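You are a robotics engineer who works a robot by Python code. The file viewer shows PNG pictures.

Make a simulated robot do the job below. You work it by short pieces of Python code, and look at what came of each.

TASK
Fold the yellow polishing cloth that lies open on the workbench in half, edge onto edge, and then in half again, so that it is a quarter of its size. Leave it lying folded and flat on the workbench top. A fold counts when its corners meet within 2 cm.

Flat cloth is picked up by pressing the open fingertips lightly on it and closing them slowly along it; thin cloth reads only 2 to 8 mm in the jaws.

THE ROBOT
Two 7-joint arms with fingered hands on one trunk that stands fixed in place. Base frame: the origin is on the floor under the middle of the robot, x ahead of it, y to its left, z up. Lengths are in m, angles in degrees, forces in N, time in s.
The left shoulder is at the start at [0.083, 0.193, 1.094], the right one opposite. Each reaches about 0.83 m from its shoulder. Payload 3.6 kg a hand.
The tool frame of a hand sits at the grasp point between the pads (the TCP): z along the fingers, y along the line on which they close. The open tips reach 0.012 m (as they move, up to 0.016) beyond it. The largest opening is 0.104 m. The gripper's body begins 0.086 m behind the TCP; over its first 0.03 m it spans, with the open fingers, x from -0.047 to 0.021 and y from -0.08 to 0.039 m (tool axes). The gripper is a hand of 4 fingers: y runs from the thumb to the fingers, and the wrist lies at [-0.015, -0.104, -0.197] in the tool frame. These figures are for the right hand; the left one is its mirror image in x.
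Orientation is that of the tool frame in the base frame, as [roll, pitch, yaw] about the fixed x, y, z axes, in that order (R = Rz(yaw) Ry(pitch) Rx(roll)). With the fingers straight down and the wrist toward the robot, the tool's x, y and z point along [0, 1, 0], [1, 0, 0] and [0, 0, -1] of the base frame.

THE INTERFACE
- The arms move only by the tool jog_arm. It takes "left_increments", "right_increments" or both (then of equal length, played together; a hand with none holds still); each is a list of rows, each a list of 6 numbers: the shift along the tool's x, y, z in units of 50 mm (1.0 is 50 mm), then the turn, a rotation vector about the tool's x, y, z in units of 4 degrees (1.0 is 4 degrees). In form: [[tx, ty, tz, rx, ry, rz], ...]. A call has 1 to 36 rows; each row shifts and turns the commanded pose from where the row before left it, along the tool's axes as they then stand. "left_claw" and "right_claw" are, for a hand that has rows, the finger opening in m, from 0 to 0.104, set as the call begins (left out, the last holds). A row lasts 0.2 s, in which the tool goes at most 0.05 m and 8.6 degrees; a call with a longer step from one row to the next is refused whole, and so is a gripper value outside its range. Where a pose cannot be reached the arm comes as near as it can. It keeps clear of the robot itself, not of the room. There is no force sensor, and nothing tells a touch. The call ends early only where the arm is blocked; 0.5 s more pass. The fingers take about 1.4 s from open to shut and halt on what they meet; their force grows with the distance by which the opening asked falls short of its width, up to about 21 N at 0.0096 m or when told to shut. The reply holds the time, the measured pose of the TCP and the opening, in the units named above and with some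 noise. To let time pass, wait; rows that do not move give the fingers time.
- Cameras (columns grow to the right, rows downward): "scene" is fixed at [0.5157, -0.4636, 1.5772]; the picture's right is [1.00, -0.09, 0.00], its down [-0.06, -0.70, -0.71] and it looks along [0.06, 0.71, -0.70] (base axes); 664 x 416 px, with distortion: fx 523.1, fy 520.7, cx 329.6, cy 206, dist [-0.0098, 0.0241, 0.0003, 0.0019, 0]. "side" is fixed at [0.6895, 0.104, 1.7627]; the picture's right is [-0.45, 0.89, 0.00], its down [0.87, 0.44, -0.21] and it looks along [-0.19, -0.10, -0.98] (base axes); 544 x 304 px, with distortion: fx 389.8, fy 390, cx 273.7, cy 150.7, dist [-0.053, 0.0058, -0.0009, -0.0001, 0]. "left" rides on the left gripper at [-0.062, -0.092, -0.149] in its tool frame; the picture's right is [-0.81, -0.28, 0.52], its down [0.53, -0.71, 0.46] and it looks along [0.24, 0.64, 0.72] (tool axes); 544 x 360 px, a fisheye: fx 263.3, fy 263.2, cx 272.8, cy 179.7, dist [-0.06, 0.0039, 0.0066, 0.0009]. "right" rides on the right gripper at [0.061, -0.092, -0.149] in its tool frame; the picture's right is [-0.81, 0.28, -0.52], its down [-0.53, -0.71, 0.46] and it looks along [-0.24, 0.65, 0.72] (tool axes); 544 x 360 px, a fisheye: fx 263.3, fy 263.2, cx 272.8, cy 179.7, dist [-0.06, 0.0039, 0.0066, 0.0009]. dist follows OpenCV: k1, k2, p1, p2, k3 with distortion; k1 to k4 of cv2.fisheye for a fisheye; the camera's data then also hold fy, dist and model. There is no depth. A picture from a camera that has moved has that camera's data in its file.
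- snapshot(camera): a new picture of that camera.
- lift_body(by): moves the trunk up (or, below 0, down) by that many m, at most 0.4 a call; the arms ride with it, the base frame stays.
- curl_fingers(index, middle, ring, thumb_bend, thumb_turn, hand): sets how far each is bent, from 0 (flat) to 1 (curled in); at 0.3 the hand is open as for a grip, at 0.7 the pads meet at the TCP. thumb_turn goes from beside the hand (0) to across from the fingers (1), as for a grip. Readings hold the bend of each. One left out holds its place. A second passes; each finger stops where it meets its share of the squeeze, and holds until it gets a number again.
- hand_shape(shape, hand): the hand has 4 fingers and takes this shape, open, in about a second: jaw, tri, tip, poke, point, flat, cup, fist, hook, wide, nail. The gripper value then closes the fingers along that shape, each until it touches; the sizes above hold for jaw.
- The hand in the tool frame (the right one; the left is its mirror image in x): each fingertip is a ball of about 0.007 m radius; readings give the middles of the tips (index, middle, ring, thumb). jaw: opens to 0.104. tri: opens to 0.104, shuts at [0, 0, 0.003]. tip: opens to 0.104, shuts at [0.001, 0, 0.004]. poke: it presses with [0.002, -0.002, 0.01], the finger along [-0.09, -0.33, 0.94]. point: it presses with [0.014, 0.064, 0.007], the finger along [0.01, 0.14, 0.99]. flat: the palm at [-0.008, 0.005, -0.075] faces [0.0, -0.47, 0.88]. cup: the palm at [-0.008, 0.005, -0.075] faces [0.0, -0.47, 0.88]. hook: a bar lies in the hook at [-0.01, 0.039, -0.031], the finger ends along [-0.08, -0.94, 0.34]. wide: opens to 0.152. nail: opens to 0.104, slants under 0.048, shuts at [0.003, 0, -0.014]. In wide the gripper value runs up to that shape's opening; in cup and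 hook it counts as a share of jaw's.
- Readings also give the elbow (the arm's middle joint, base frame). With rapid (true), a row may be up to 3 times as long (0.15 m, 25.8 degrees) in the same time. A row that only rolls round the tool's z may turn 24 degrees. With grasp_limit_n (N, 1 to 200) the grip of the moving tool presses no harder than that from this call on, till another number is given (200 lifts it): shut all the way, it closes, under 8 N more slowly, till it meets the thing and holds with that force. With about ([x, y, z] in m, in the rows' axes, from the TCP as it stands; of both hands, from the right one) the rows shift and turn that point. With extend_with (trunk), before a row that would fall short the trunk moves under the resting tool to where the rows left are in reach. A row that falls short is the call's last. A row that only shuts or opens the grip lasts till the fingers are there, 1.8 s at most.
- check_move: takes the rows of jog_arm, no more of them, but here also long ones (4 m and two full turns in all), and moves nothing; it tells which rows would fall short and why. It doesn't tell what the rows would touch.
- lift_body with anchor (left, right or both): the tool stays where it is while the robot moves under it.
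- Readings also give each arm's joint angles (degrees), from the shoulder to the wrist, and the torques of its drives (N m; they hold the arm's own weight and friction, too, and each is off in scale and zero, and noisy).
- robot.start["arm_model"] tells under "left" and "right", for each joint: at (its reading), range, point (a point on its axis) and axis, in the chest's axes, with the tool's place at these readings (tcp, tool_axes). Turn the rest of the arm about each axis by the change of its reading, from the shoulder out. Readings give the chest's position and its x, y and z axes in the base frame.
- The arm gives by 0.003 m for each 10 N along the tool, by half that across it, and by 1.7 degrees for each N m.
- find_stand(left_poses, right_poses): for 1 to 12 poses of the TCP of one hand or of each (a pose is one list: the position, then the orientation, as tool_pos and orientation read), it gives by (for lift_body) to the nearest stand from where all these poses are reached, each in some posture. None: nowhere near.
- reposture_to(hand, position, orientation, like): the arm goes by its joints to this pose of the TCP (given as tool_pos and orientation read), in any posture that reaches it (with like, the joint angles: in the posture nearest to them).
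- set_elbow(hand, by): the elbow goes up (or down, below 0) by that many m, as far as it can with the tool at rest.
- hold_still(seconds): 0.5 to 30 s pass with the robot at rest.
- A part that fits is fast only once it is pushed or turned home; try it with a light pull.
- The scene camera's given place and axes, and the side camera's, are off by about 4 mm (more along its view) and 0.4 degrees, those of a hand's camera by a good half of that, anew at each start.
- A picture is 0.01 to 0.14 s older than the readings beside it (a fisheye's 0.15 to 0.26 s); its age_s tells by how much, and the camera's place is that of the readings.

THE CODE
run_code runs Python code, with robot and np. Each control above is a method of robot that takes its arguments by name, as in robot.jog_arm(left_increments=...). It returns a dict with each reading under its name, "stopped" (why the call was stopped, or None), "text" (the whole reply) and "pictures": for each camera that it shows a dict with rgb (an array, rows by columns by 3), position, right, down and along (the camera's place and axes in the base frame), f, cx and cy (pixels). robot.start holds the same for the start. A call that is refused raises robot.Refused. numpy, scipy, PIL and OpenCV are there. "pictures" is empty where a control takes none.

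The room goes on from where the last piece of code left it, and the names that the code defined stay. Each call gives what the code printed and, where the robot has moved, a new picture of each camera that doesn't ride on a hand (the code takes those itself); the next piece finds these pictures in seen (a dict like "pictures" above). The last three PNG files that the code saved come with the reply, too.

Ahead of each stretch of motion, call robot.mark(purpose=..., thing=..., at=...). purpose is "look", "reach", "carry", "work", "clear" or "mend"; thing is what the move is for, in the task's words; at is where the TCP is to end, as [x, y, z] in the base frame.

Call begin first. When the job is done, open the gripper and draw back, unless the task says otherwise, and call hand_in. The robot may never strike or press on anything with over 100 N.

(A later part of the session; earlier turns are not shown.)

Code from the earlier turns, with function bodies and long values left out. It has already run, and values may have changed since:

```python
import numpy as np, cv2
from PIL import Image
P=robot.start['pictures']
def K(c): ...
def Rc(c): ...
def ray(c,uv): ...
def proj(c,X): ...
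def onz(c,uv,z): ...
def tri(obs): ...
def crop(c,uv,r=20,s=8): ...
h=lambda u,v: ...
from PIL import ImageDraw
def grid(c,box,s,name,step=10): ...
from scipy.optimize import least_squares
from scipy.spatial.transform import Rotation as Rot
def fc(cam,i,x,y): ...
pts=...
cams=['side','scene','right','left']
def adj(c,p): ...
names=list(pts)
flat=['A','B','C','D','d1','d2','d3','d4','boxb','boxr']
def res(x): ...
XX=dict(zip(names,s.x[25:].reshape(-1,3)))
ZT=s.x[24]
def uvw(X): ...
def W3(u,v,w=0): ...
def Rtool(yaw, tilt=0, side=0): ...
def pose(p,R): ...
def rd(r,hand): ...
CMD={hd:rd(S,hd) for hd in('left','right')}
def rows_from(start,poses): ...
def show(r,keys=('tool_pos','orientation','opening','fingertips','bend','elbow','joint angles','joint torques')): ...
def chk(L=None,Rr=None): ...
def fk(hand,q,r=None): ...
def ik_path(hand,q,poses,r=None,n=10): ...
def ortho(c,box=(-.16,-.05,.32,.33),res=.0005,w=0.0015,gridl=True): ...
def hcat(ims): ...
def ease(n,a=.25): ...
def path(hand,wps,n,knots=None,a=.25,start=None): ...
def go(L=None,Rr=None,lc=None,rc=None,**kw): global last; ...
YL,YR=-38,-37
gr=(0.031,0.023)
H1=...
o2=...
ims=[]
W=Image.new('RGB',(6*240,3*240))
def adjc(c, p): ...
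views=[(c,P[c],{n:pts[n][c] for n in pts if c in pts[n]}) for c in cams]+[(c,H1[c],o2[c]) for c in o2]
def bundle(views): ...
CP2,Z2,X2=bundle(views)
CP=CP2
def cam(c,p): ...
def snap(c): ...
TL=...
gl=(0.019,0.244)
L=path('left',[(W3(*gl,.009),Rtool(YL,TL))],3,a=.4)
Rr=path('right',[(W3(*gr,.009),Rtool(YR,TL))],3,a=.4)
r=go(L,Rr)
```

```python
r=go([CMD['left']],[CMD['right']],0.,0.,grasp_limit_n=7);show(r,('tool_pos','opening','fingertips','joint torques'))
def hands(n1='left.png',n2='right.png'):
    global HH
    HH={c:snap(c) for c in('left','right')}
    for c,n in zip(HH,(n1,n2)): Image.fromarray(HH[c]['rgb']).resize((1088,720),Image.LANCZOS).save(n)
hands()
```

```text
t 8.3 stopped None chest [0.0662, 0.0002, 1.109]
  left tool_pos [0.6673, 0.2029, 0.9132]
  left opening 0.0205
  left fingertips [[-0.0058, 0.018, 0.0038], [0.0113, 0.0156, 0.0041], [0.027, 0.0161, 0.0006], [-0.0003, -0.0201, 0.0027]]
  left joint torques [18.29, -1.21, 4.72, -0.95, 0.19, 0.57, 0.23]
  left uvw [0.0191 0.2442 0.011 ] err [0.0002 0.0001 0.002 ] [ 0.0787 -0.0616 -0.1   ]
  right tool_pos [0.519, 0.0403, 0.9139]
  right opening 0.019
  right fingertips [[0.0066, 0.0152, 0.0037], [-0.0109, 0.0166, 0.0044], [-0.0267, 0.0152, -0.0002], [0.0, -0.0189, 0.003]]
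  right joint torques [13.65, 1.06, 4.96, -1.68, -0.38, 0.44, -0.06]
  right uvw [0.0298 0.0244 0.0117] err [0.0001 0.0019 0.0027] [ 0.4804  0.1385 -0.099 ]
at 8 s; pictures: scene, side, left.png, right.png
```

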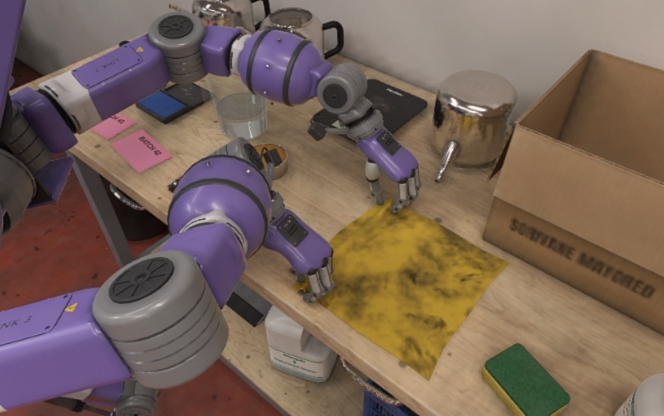

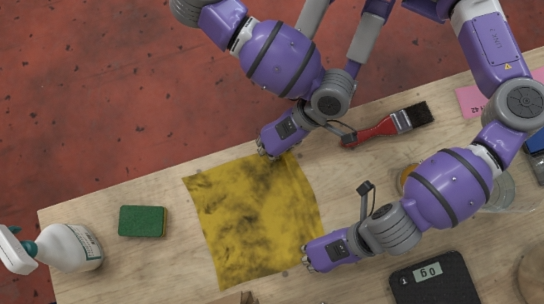

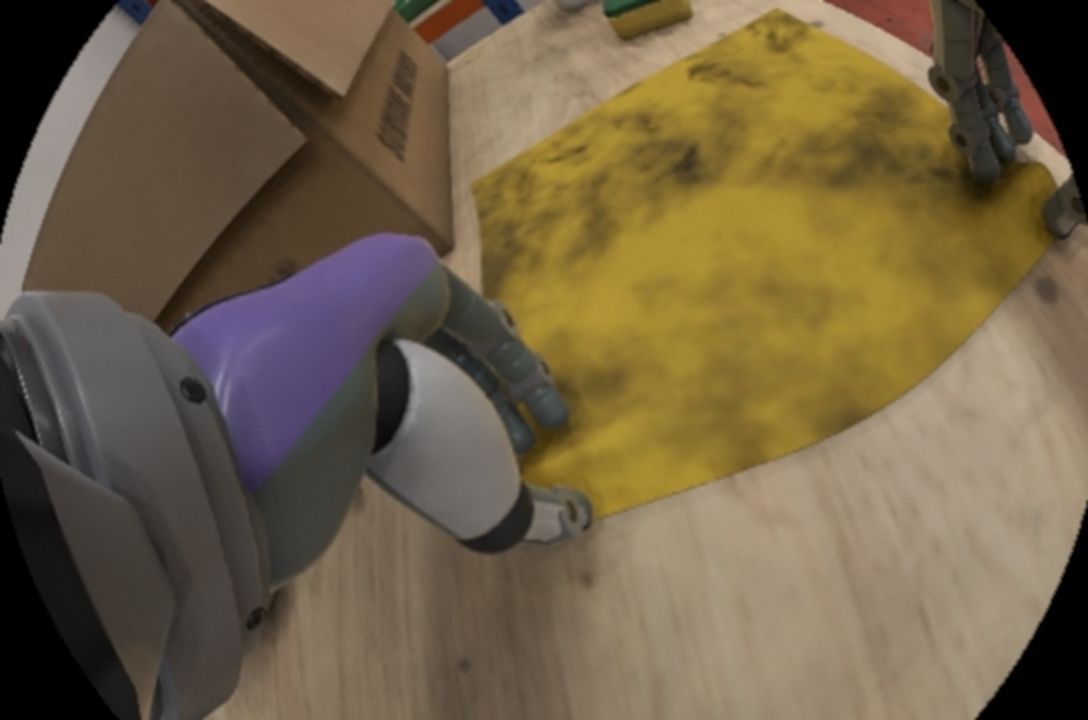

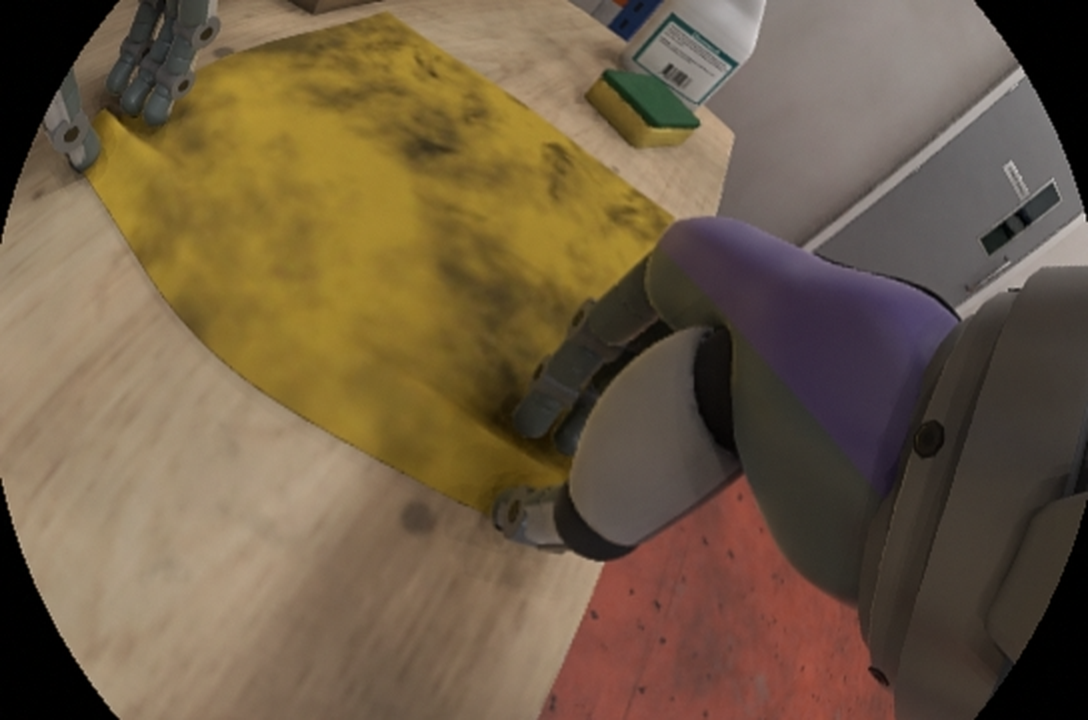

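```python
r=go([CMD['left']]*2,[CMD['right']]*2,0.,0.,grasp_limit_n=200);show(r,('tool_pos','opening','fingertips','joint torques'))
hands()
```

```text
t 10.6 stopped None chest [0.0664, 0.0001, 1.1089]
  left tool_pos [0.6683, 0.2024, 0.9149]
  left opening 0.0
  left fingertips [[-0.006, 0.0015, 0.0044], [0.0073, 0.0029, 0.0055], [0.0265, 0.0005, 0.0017], [0.0001, -0.007, 0.0056]]
  left joint torques [17.2, -1.11, 4.17, -1.19, 0.01, 0.38, 0.23]
  left uvw [0.0202 0.2446 0.0127] err [ 0.0012 -0.0004  0.0037] [ 0.0959 -0.202  -0.1002]
  right tool_pos [0.52, 0.0393, 0.9134]
  right opening 0.0001
  right fingertips [[0.0066, 0.0022, 0.0044], [-0.011, 0.0031, 0.0045], [-0.0265, -0.0003, 0.0013], [-0.0011, -0.0059, 0.0034]]
  right joint torques [12.81, 0.76, 4.98, -1.23, 0.08, 0.45, -0.1]
  right uvw [0.0312 0.0244 0.0112] err [0.0011 0.0009 0.0022] [ 0.4396 -0.0822 -0.2993]
at 11 s; pictures: scene, side, left.png, right.png
```

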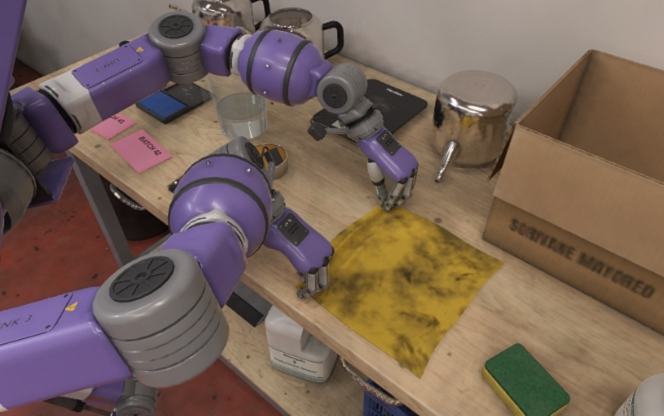

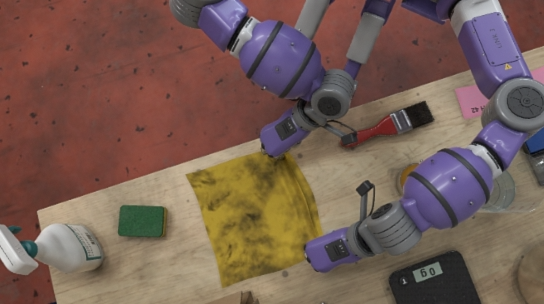

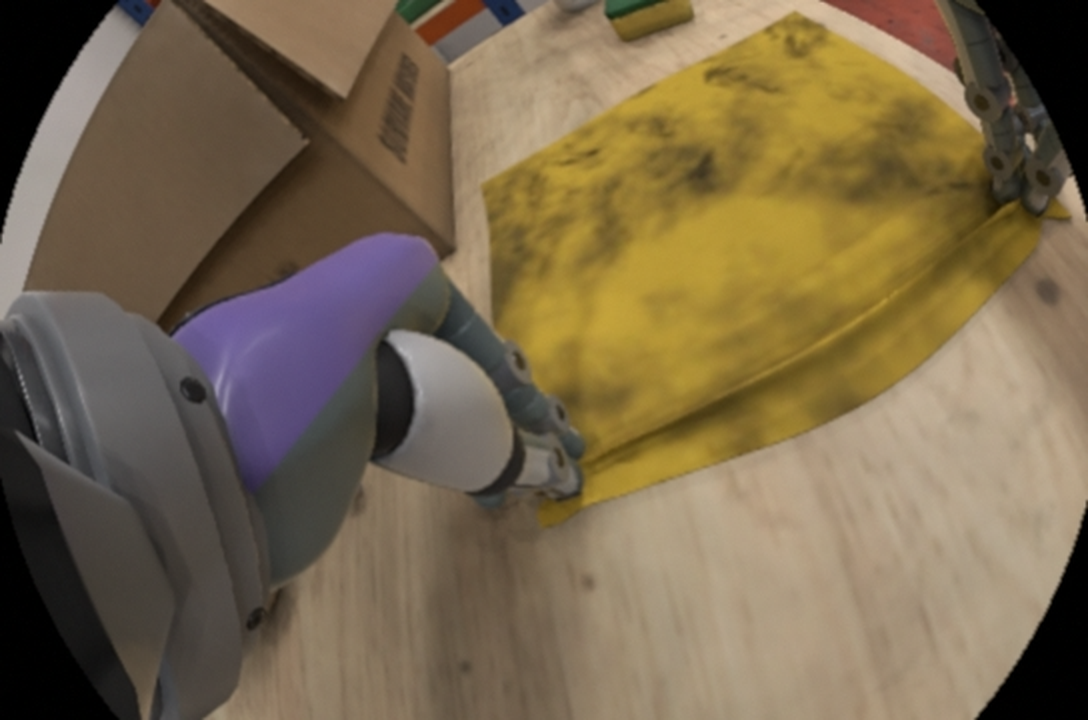

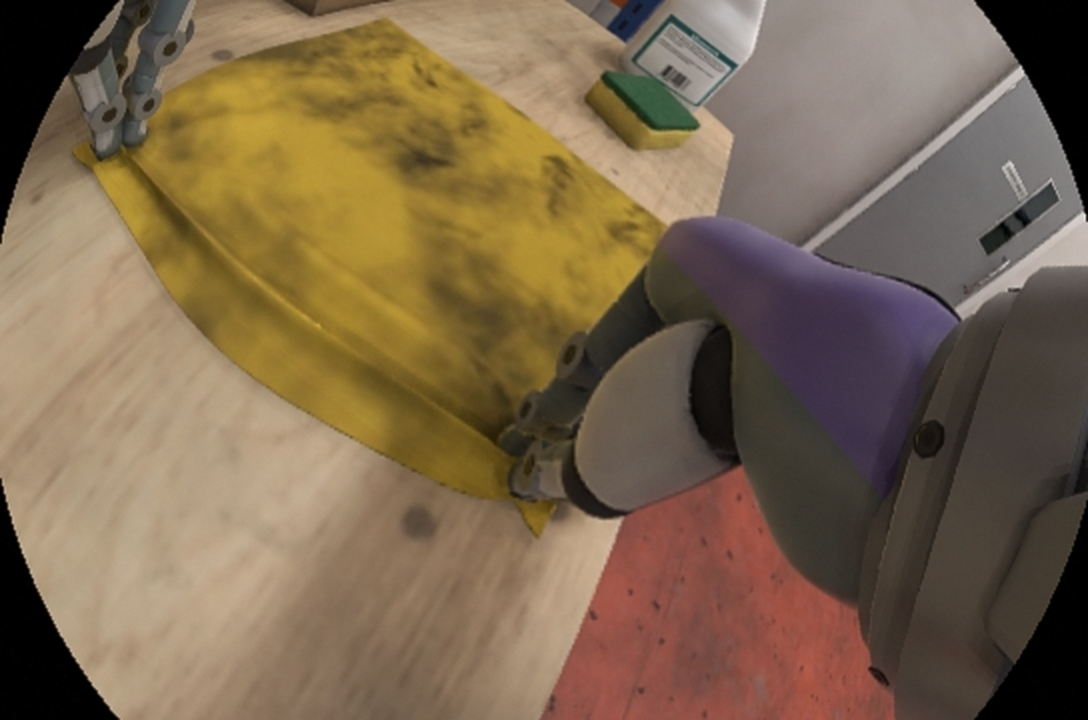

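```python
def both(du,w,tilt=TL,dv=0,yl=None,yr=None):
    return (W3(gl[0]+du,gl[1]+dv,w),Rtool(YL if yl is None else yl,tilt)),(W3(gr[0]+du,gr[1]+dv,w),Rtool(YR if yr is None else yr,tilt))
def two(specs,n,**k):
    ps=[both(*s) for s in specs]
    return path('left',[p[0] for p in ps],n,**k),path('right',[p[1] for p in ps],n,**k)
for tl in(0,15,25):
    L,Rr=two([(-.02,.08,TL),(-.07,.26,tl),(0.0,.17,tl),(.08,.10,tl),(0,.07,TL),(-.05,.02,TL)],34)
    print(tl,chk(L,Rr))
L,Rr=two([(-.02,.08,4)],7,a=.4)
robot.mark(purpose='work',thing='lift the edge of the yellow polishing cloth for the first fold',at=[float(x) for x in L[-1][0]])
r=go(L,Rr);show(r,('opening','elbow'));hands()
```

```text
0 every row is in reach
left fingertips at the last pose, as now bent (base frame): [[0.631, 0.231, 0.92], [0.64, 0.242, 0.919], [0.65, 0.259, 0.923], [0.628, 0.242, 0.919]]
right fingertips at the last pose, as now bent (base frame): [[0.49, 0.08, 0.92], [0.48, 0.065, 0.92], [0.468, 0.054, 0.923], [0.479, 0.078, 0.921]]
15 every row is in reach
left fingertips at the last pose, as now bent (base frame): [[0.632, 0.231, 0.92], [0.64, 0.242, 0.919], [0.65, 0.259, 0.923], [0.628, 0.242, 0.919]]
right fingertips at the last pose, as now bent (base frame): [[0.49, 0.08, 0.92], [0.48, 0.065, 0.92], [0.468, 0.054, 0.923], [0.479, 0.078, 0.921]]
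25 every row is in reach
left fingertips at the last pose, as now bent (base frame): [[0.632, 0.231, 0.92], [0.64, 0.242, 0.919], [0.65, 0.259, 0.923], [0.628, 0.242, 0.919]]
right fingertips at the last pose, as now bent (base frame): [[0.49, 0.08, 0.92], [0.48, 0.065, 0.92], [0.468, 0.054, 0.923], [0.479, 0.078, 0.921]]
t 13.7 stopped None chest [0.0637, -0.001, 1.1113]
  left opening 0.0
  left elbow [0.2967, 0.4071, 1.1622]
  left uvw [-0.0003  0.2448  0.082 ] err [0.0011 0.0001 0.002 ] [ 0.2192 -0.0441  0.1002]
  right opening 0.0001
  right elbow [0.3732, -0.1727, 1.2168]
  right uvw [0.0103 0.0247 0.0817] err [0.0008 0.0017 0.0017] [ 0.6807  0.2379 -0.0979]
at 14 s; pictures: scene, side, left.png, right.png
```

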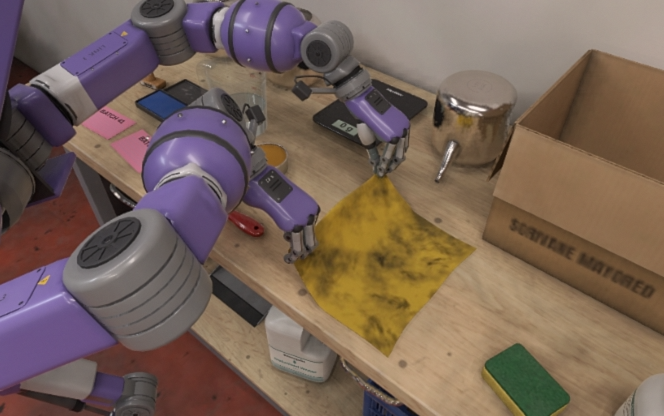

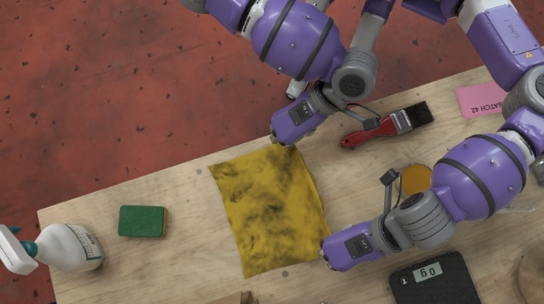

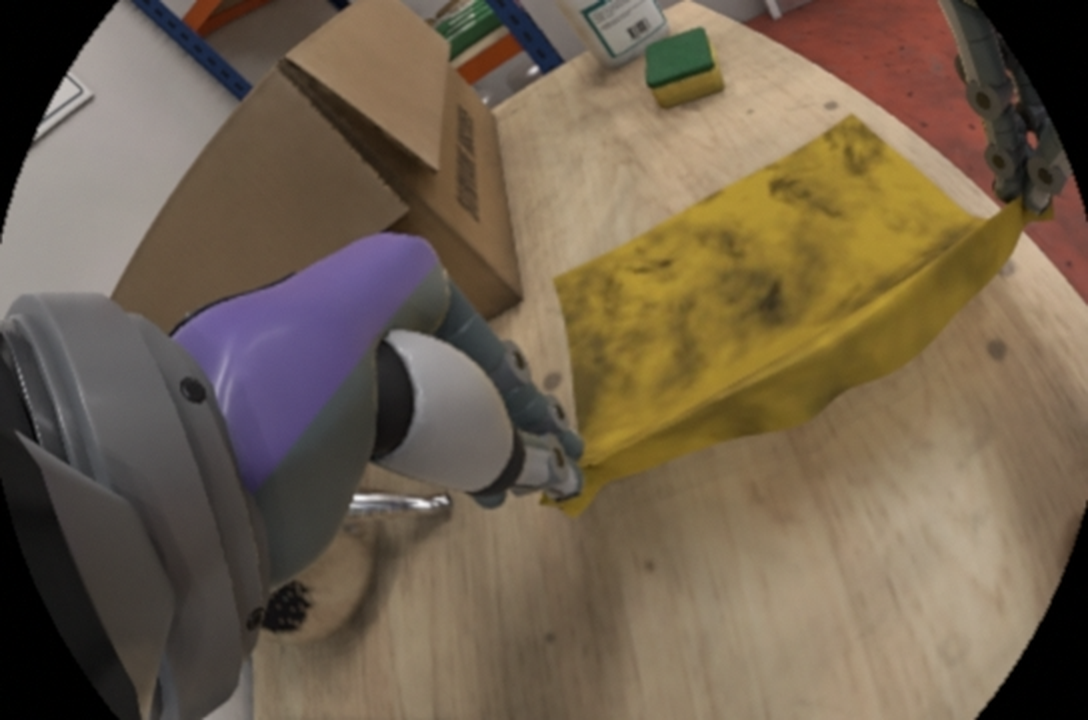

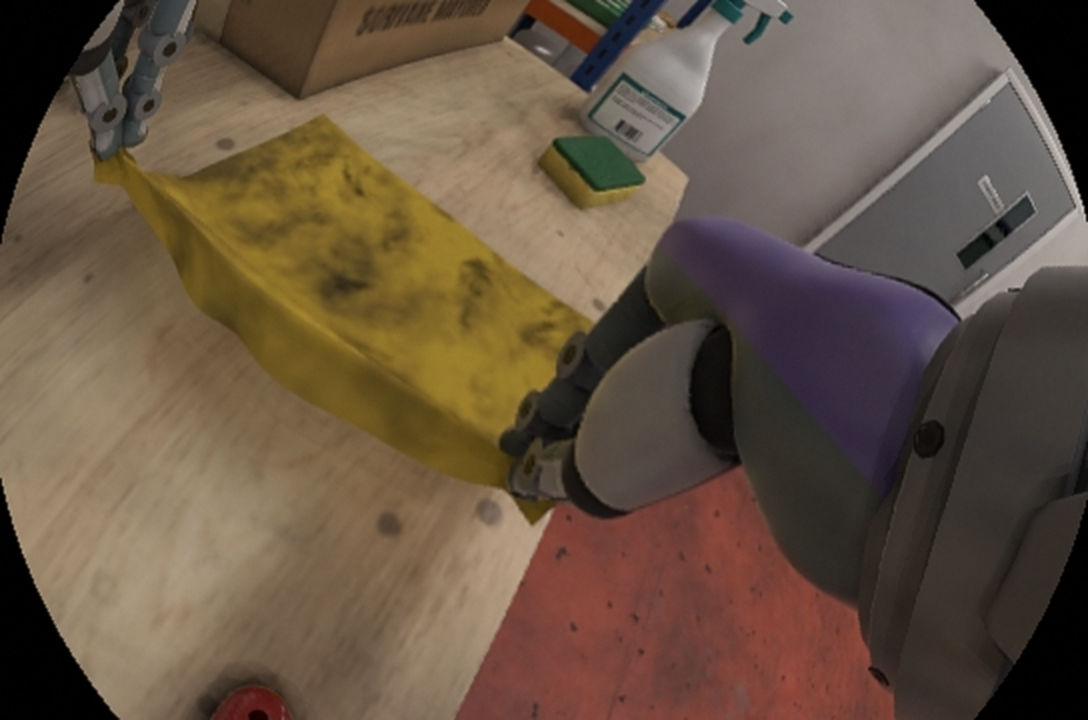

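```python
Sn={c:cam(c,seen[c]) for c in('scene','side')}
grid(Sn['side'],(195,120,355,290),6,'a.png');grid(Sn['scene'],(270,150,490,365),5,'b.png')
for n,(u,v,w) in {'ridge':(0.0,.135,.07),'tail flat':(-.03,.135,.065),'tail down':(0,.135,.04),'tail45':(-.022,.135,.048)}.items():
    X=W3(u,v,w);print(n,proj(Sn['side'],X),proj(Sn['scene'],X),proj(HH['left'],X)*2,proj(HH['right'],X)*2)
```

```text
ridge [312.2447 190.6013] [340.1449 208.0612] [833.0579 332.465 ] [265.8016 298.9247]
tail flat [325.6944 186.2774] [326.2067 202.014 ] [872.3459 407.6359] [208.2994 357.6073]
tail down [310.8286 192.1661] [340.004  220.7327] [840.0516 374.1718] [257.6378 343.8069]
tail45 [321.0443 188.4569] [329.9331 211.3707] [863.3813 410.1401] [222.3465 367.9244]
at 14 s; pictures: a.png, b.png
```

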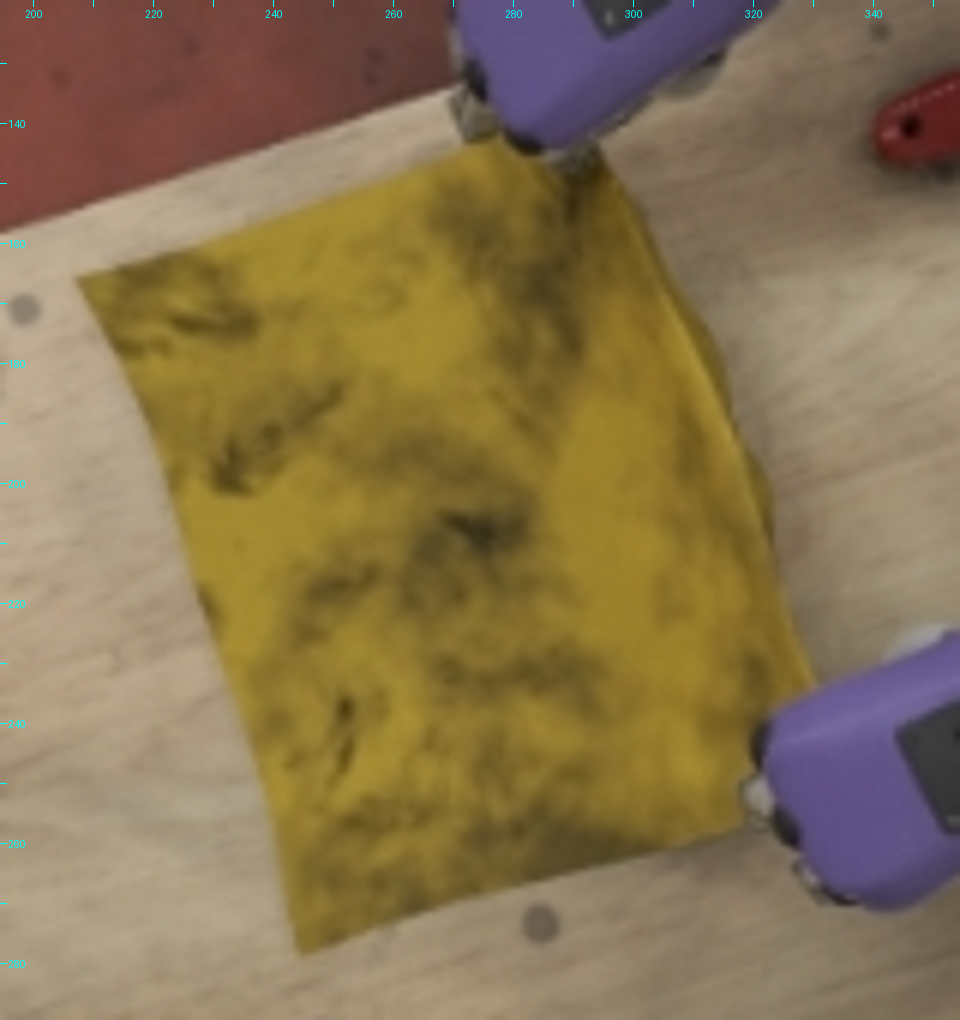

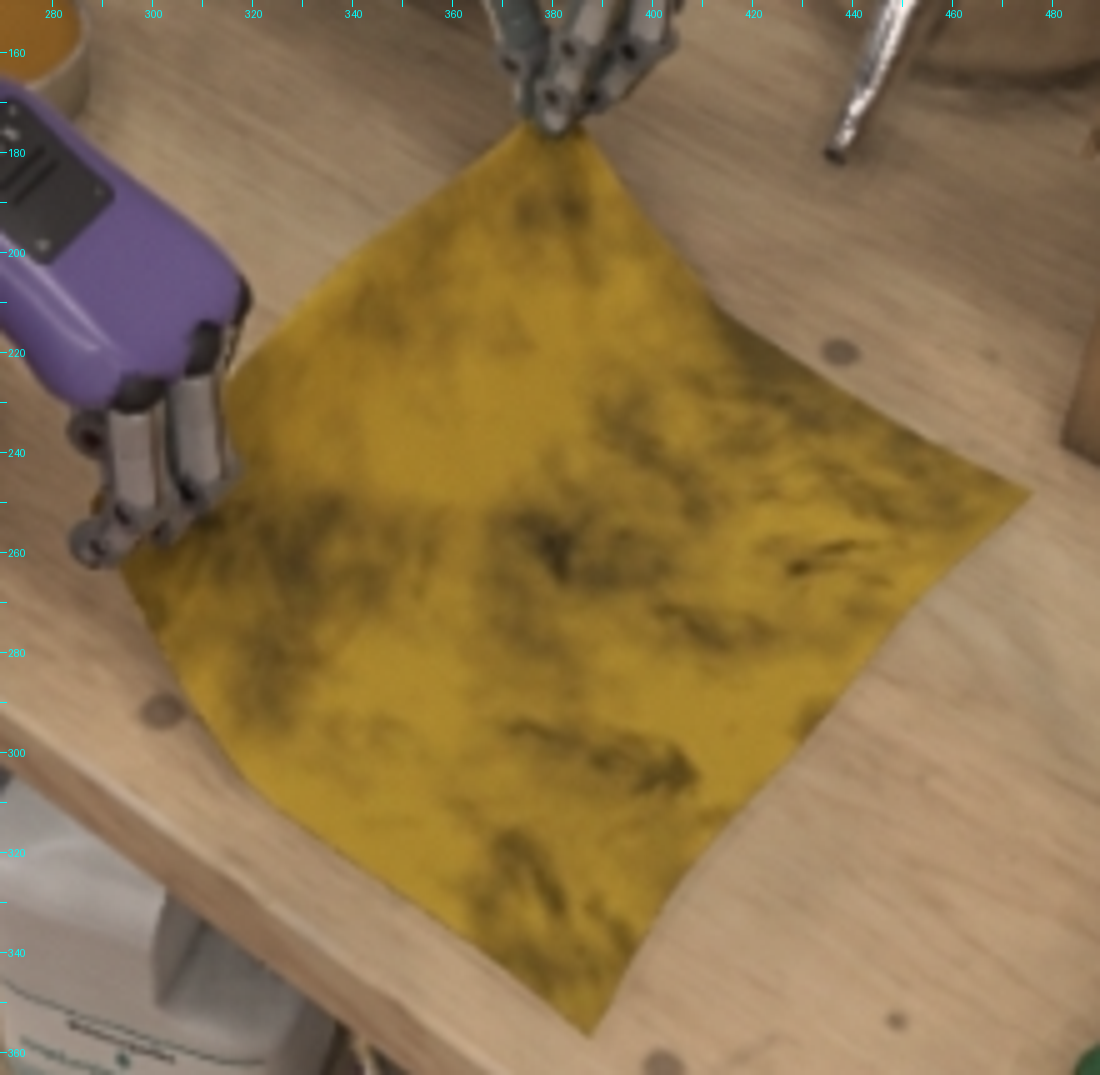

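```python
for n,o in {'b1':[(Sn['side'],(314.5,180)),(HH['left'],h(912,356)),(HH['right'],h(290,388))],
 'kink':[(Sn['side'],(317,192)),(HH['left'],h(845,390)),(HH['right'],h(235,335))],
 'b2':[(Sn['side'],(323,205)),(HH['left'],h(795,428)),(HH['right'],h(195,305))],
 'ridge':[(Sn['side'],(314,191)),(Sn['scene'],(338,202))],
 'B':[(Sn['side'],(207,165.3)),(Sn['scene'],(387.5,356.5)),(HH['left'],h(853,115))],
 'C':[(Sn['side'],(244.3,278.7)),(Sn['scene'],(475.5,248)),(HH['left'],h(553,279)),(HH['right'],h(325,114))],
 'tdL':[(Sn['scene'],(413,212)),(HH['right'],h(185,177))],
 'D':[(HH['left'],h(578,518)),(HH['right'],h(95,183))],
 'A':[(HH['left'],h(1053,219)),(HH['right'],h(531,525))]}.items():
    X,e=tri(o);print(n,uvw(X),e)
hcat([crop(HH['left'],(280,245),35,8),crop(HH['right'],(58,80),35,8)]).save('a.png')
hcat([crop(HH['right'],(265,240),35,8),crop(HH['left'],(508,105),35,8)]).save('b.png')
```

```text
b1 [-0.0139  0.1108  0.0542] [array([-0.6, -1.6]), array([-2.9, -0.5]), array([-3.3,  0.2])]
kink [-0.0113  0.1393  0.0522] [array([ 0.2, -0.2]), array([-1.7, -1.2]), array([-0.4,  1.4])]
b2 [-0.0134  0.1647  0.0477] [array([-1.1, -1.8]), array([-4.4,  0.2]), array([-2.6,  1.1])]
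ridge [-0.0035  0.1366  0.0798] [array([ 0.6, -0.7]), array([1.2, 0.3])]
B [ 0.1963  0.0023 -0.0021] [array([0.5, 0.4]), array([-0.5,  0.8]), array([-0.4, -0.6])]
C [0.1909 0.2623 0.0006] [array([0.1, 0.2]), array([ 0.1, -0.2]), array([-0.6, -1.6]), array([-1. ,  1.5])]
tdL [0.063  0.2663 0.0024] [array([ 0.5, -0.9]), array([0.5, 1.3])]
D [-0.0122  0.2526  0.0519] [array([-0.8, -2.3]), array([-1.5,  1.6])]
A [0.0004 0.0084 0.0584] [array([-0.7, -1.4]), array([-1.1,  1.4])]
at 14 s; pictures: a.png, b.png
```

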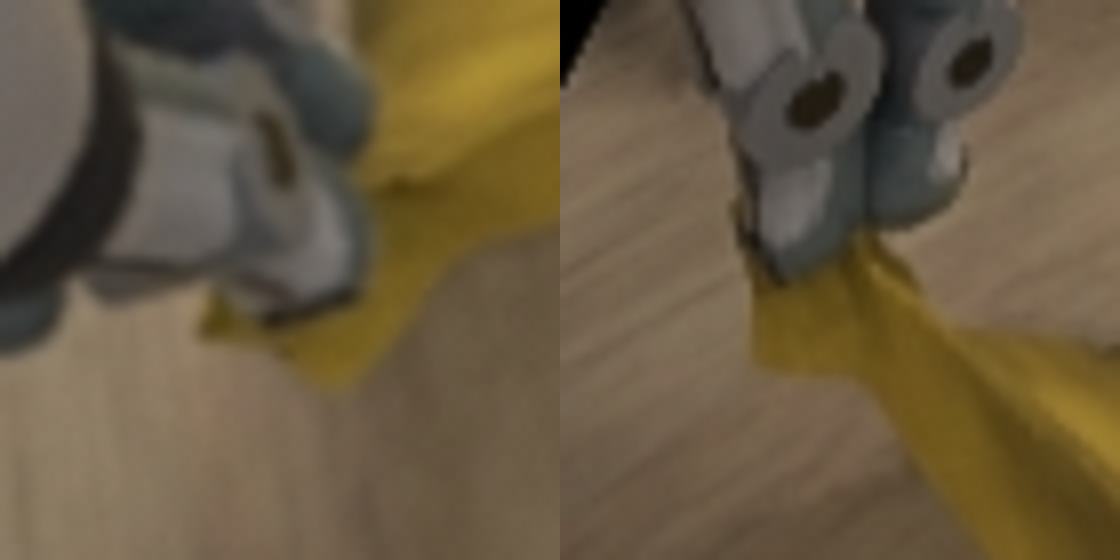

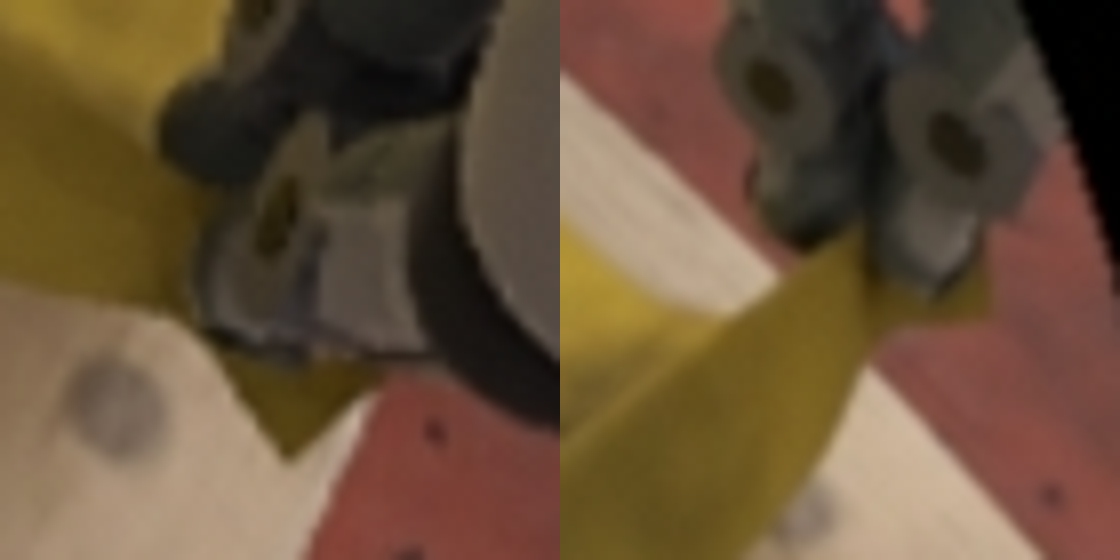

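```python
L1,R1=two([(-.113,.08,4)],7,a=.35)
sv=dict(CMD);CMD['left']=L1[-1];CMD['right']=R1[-1]
L2,R2=two([(-.085,.086,2),(-.05,.087,0),(-.01,.073,-3),(.015,.052,-5)],11,a=.3)
CMD.update(sv)
L,Rr=L1+L2,R1+R2
t=chk(L,Rr);print(t)
for o in ik_path('left',last['left_joint angles'],[L1[-1],L2[5],L2[-1]],last,n=4): print(np.round(o[0]),o[1],o[2])
if t.startswith('every row'):
    robot.mark(purpose='work',thing='fold the yellow polishing cloth in half, edge onto edge',at=[float(x) for x in W3(gl[0]+.04,gl[1],.016)])
    r=go(L,Rr);show(r,('opening','elbow'));hands()
```

```text
every row is in reach
left fingertips at the last pose, as now bent (base frame): [[0.676, 0.185, 0.952], [0.684, 0.196, 0.951], [0.695, 0.213, 0.956], [0.673, 0.196, 0.952]]
right fingertips at the last pose, as now bent (base frame): [[0.536, 0.033, 0.952], [0.525, 0.018, 0.951], [0.514, 0.007, 0.955], [0.524, 0.032, 0.953]]
[ 143.   65. -105.   91.  109.  -54.  -16.] [0.231  0.4621 1.1496] [0.5036 0.3674 1.1716]
[ 142.   48. -106.   75.  111.  -57.  -14.] [0.3011 0.4035 1.1688] [0.5716 0.302  1.1858]
[ 137.   36. -106.   62.  112.  -58.  -16.] [0.3443 0.3506 1.1585] [0.6184 0.2575 1.1597]
t 17.6 stopped None chest [0.0657, -0.0, 1.11]
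  left opening 0.0
  left elbow [0.3447, 0.3527, 1.1581]
  left uvw [0.0365 0.243  0.0551] err [ 0.0011 -0.0025  0.0031] [-0.1675 -0.3768 -0.0003]
  right opening 0.0001
  right elbow [0.3797, -0.2101, 1.2012]
  right uvw [0.0458 0.0247 0.0531] err [0.0011 0.0013 0.0011] [ 0.2393 -0.181  -0.2   ]
at 18 s; pictures: scene, side, left.png, right.png
```

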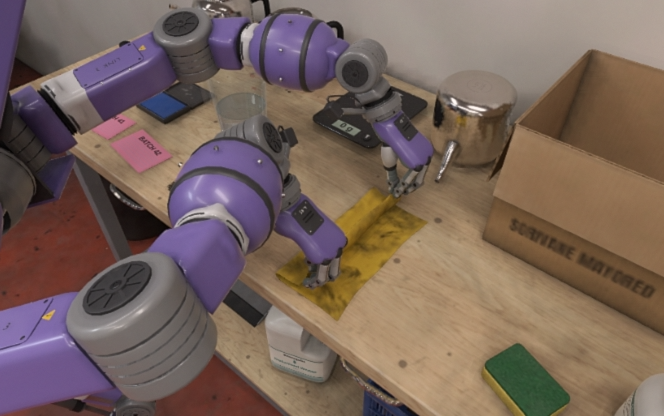

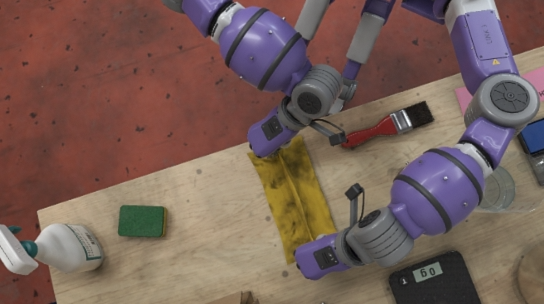

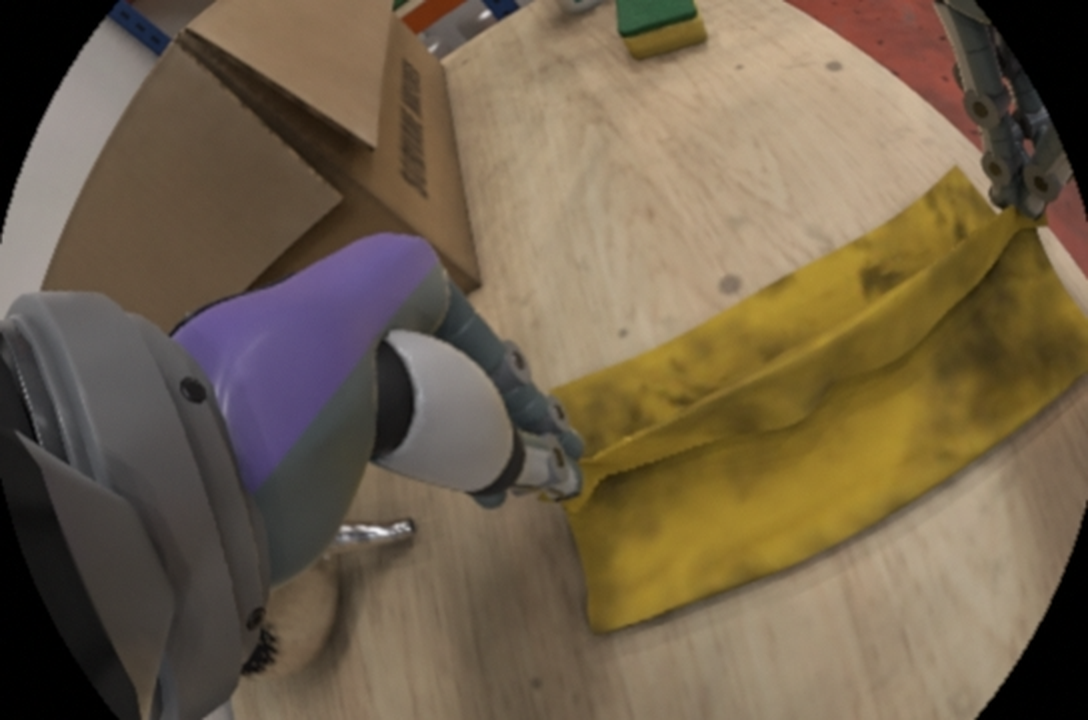

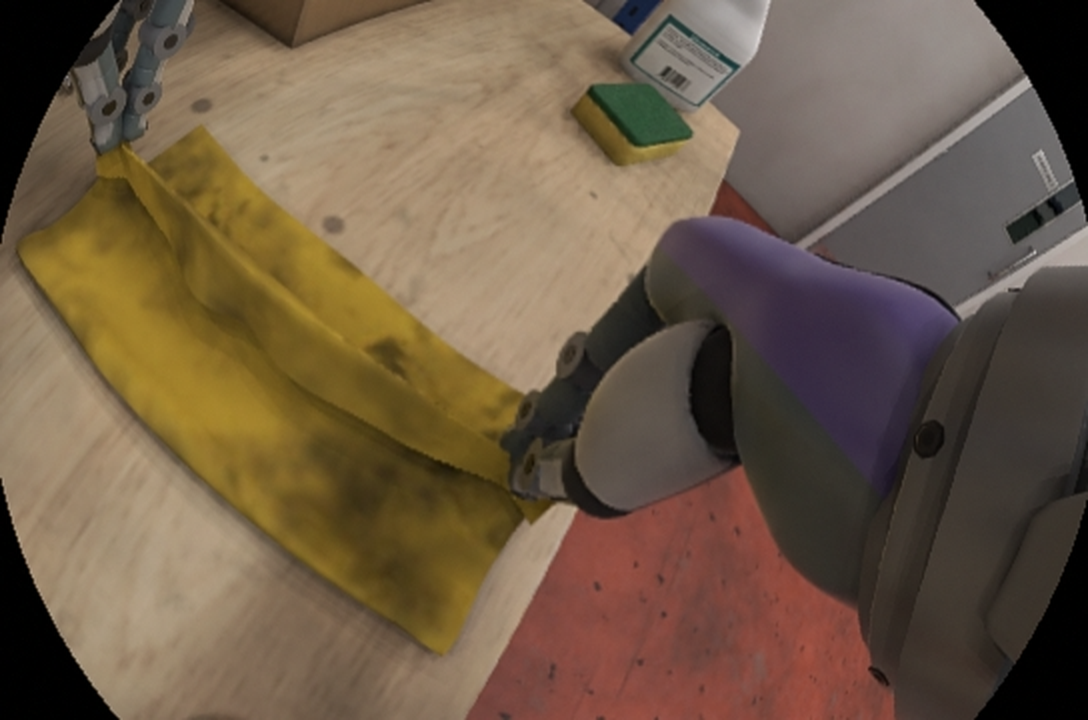

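```python
Sn={c:cam(c,seen[c]) for c in('scene','side')}
BOX=(-.08,-.04,.16,.30)
hcat([ortho(c,BOX,res=.0005,w=.001) for c in(Sn['side'],HH['left'],HH['right'])]).save('a.png')
grid(Sn['scene'],(260,170,440,330),6,'b.png')
for n,o in {'B':[(Sn['side'],(248,152)),(Sn['scene'],(336,320)),(HH['left'],h(957,166))],
 'C':[(Sn['scene'],(427,222)),(HH['right'],h(201,125))],
 'FL':[(HH['left'],h(594,632)),(HH['right'],h(19,250))],
 'FR':[(Sn['side'],(302,137)),(Sn['scene'],(276,273)),(HH['right'],h(444,655))]}.items():
    X,e=tri(o);print(n,uvw(X),e)
```

```text
B [0.1018 0.0021 0.0001] [array([-0.7,  0.6]), array([-0.4, -0.4]), array([1.1, 0.6])]
C [0.0957 0.2611 0.0016] [array([ 0.2, -0.5]), array([0.4, 0.7])]
FL [-0.0273  0.2669  0.006 ] [array([-0.2, -0.6]), array([-0.4,  0.4])]
FR [-0.0257  0.0051  0.0061] [array([-1., -1.]), array([-0.1, -0.5]), array([-3.7, -0.8])]
at 18 s; pictures: a.png, b.png
```

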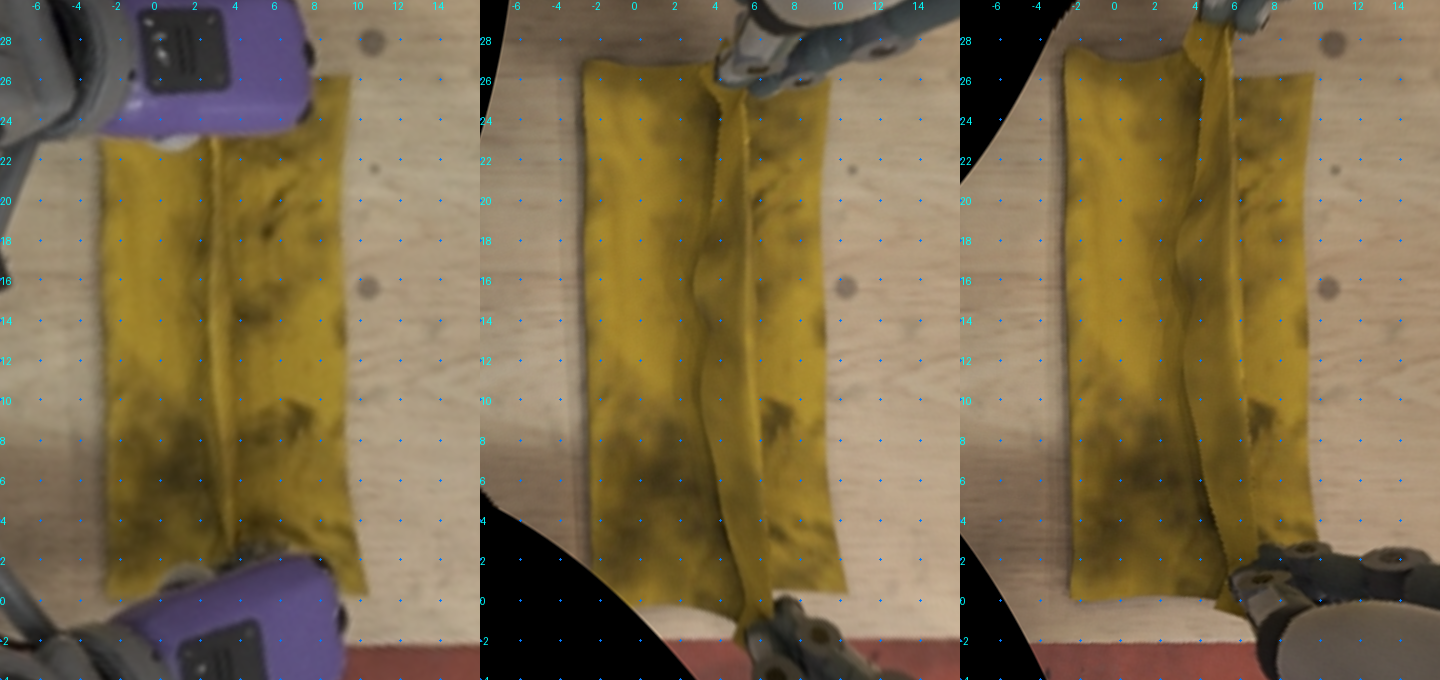

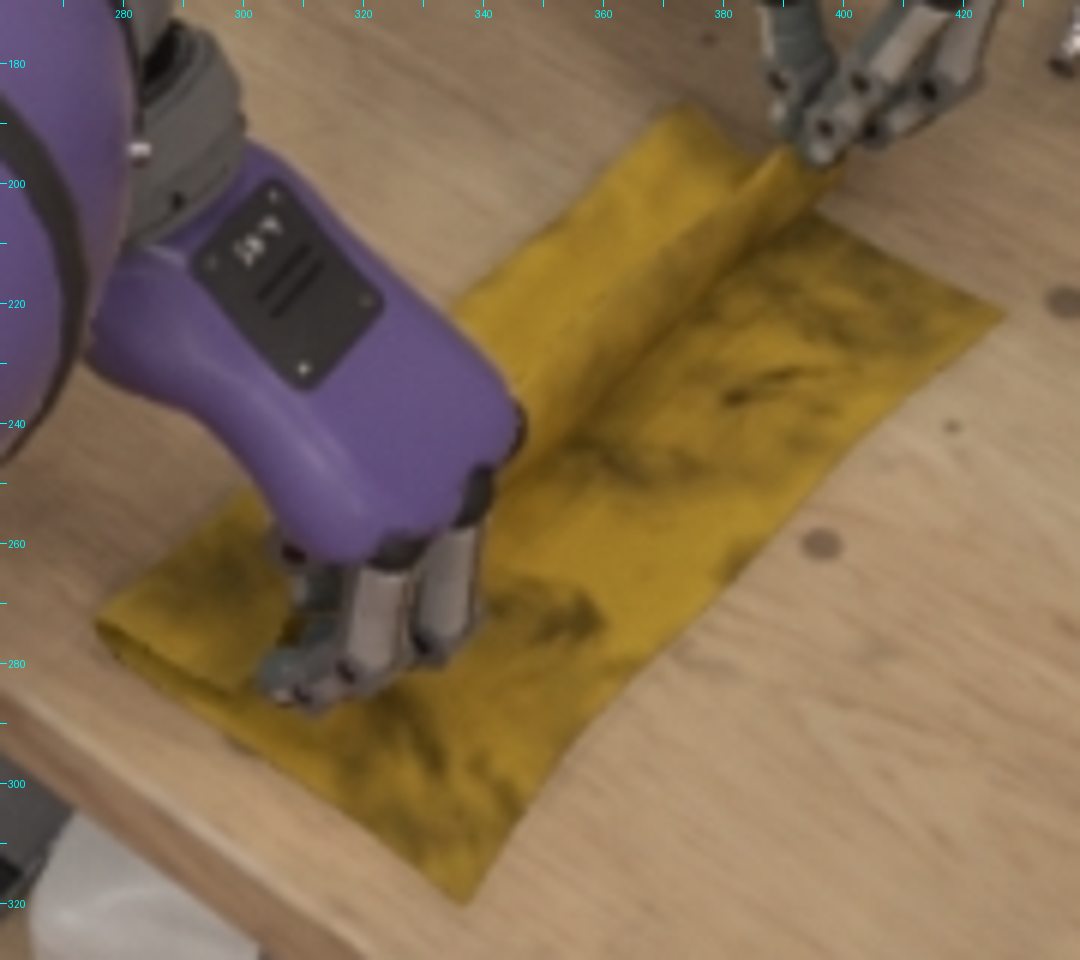

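```python
def thumbpose(u,v,wb,yaw,tilt,o):
    R=Rtool(yaw,tilt);return W3(u,v,wb+.007)-R@np.array([0,-(.007+o/2),.003]),R
L=path('left',[(W3(.050,.2445,.036),Rtool(-39,-3)),(W3(.058,.2445,.0175),Rtool(-40,0))],5,a=.4)
Rr=path('right',[(W3(.058,.022,.036),Rtool(-37,-3)),(W3(.065,.0215,.0165),Rtool(-37,0))],5,a=.4)
sv=dict(CMD)
Lo=[thumbpose(.051+d,.2437,.0052,-41,t,o) for d,t,o in((.001,2,.014),(.003,4,.028),(.006,6,.04))]
Ro=[thumbpose(.058+d,.0205,.0052,-38,t,o) for d,t,o in((.001,2,.014),(.003,4,.028),(.006,6,.04))]
Ls=[thumbpose(.105,.2437,.0052,-44,15,.04)];Rs=[thumbpose(.112,.0205,.0052,-40,15,.04)]
t=chk(L+Lo+Ls,Rr+Ro+Rs);print(t,uvw(Ls[0][0]))
if t.startswith('every row'):
    r=go(L,Rr);show(r,('opening','joint torques'))
    H3={c:snap(c) for c in('left','right')}
    r=go(Lo,Ro,.04,.04);show(r,('opening','fingertips','joint torques'));hands()
    hcat([Image.fromarray(H3[c]['rgb']) for c in H3]).save('a.png')
```

```text
every row is in reach
left fingertips at the last pose, as now bent (base frame): [[0.745, 0.117, 0.923], [0.754, 0.126, 0.923], [0.766, 0.142, 0.926], [0.743, 0.127, 0.92]]
right fingertips at the last pose, as now bent (base frame): [[0.601, -0.033, 0.922], [0.59, -0.047, 0.922], [0.577, -0.057, 0.924], [0.589, -0.034, 0.921]] [0.1303 0.2442 0.0221]
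t 19.0 stopped None chest [0.0656, -0.0002, 1.11]
  left opening 0.0
  left joint torques [22.11, 1.52, 4.93, -1.68, -0.03, 0.71, 0.15]
  left uvw [0.0598 0.2431 0.0205] err [ 0.0003 -0.0022  0.003 ] [ 0.0767 -0.0642  0.1   ]
  right opening 0.0001
  right joint torques [14.82, 1.65, 5.66, -1.76, -0.33, 0.65, -0.09]
  right uvw [0.0639 0.0244 0.0185] err [0.0012 0.0028 0.002 ] [ 0.4591 -0.2218 -0.1996]
t 20.2 stopped None chest [0.0635, 0.0005, 1.1149]
  left opening 0.0383
  left fingertips [[-0.0058, 0.0271, 0.0049], [0.0112, 0.0268, 0.0041], [0.0283, 0.0276, -0.0011], [-0.0006, -0.027, 0.0033]]
  left joint torques [23.63, 0.6, 5.25, -0.68, 0.31, 0.65, 0.33]
  left uvw [0.0857 0.2456 0.0197] err [ 0.0015 -0.0016  0.0017] [ 0.1411  0.0097 -0.0999]
  right opening 0.0373
  right fingertips [[0.0056, 0.0271, 0.0038], [-0.0108, 0.0272, 0.0036], [-0.0282, 0.0284, -0.0009], [-0.0005, -0.0282, 0.0034]]
  right joint torques [16.2, 0.46, 6.38, -1.96, -0.55, 0.51, 0.03]
  right uvw [0.0897 0.0257 0.0192] err [0.0009 0.0018 0.0012] [ 0.2808  0.0342 -0.0997]
at 20 s; pictures: scene, side, left.png, right.png, a.png
```

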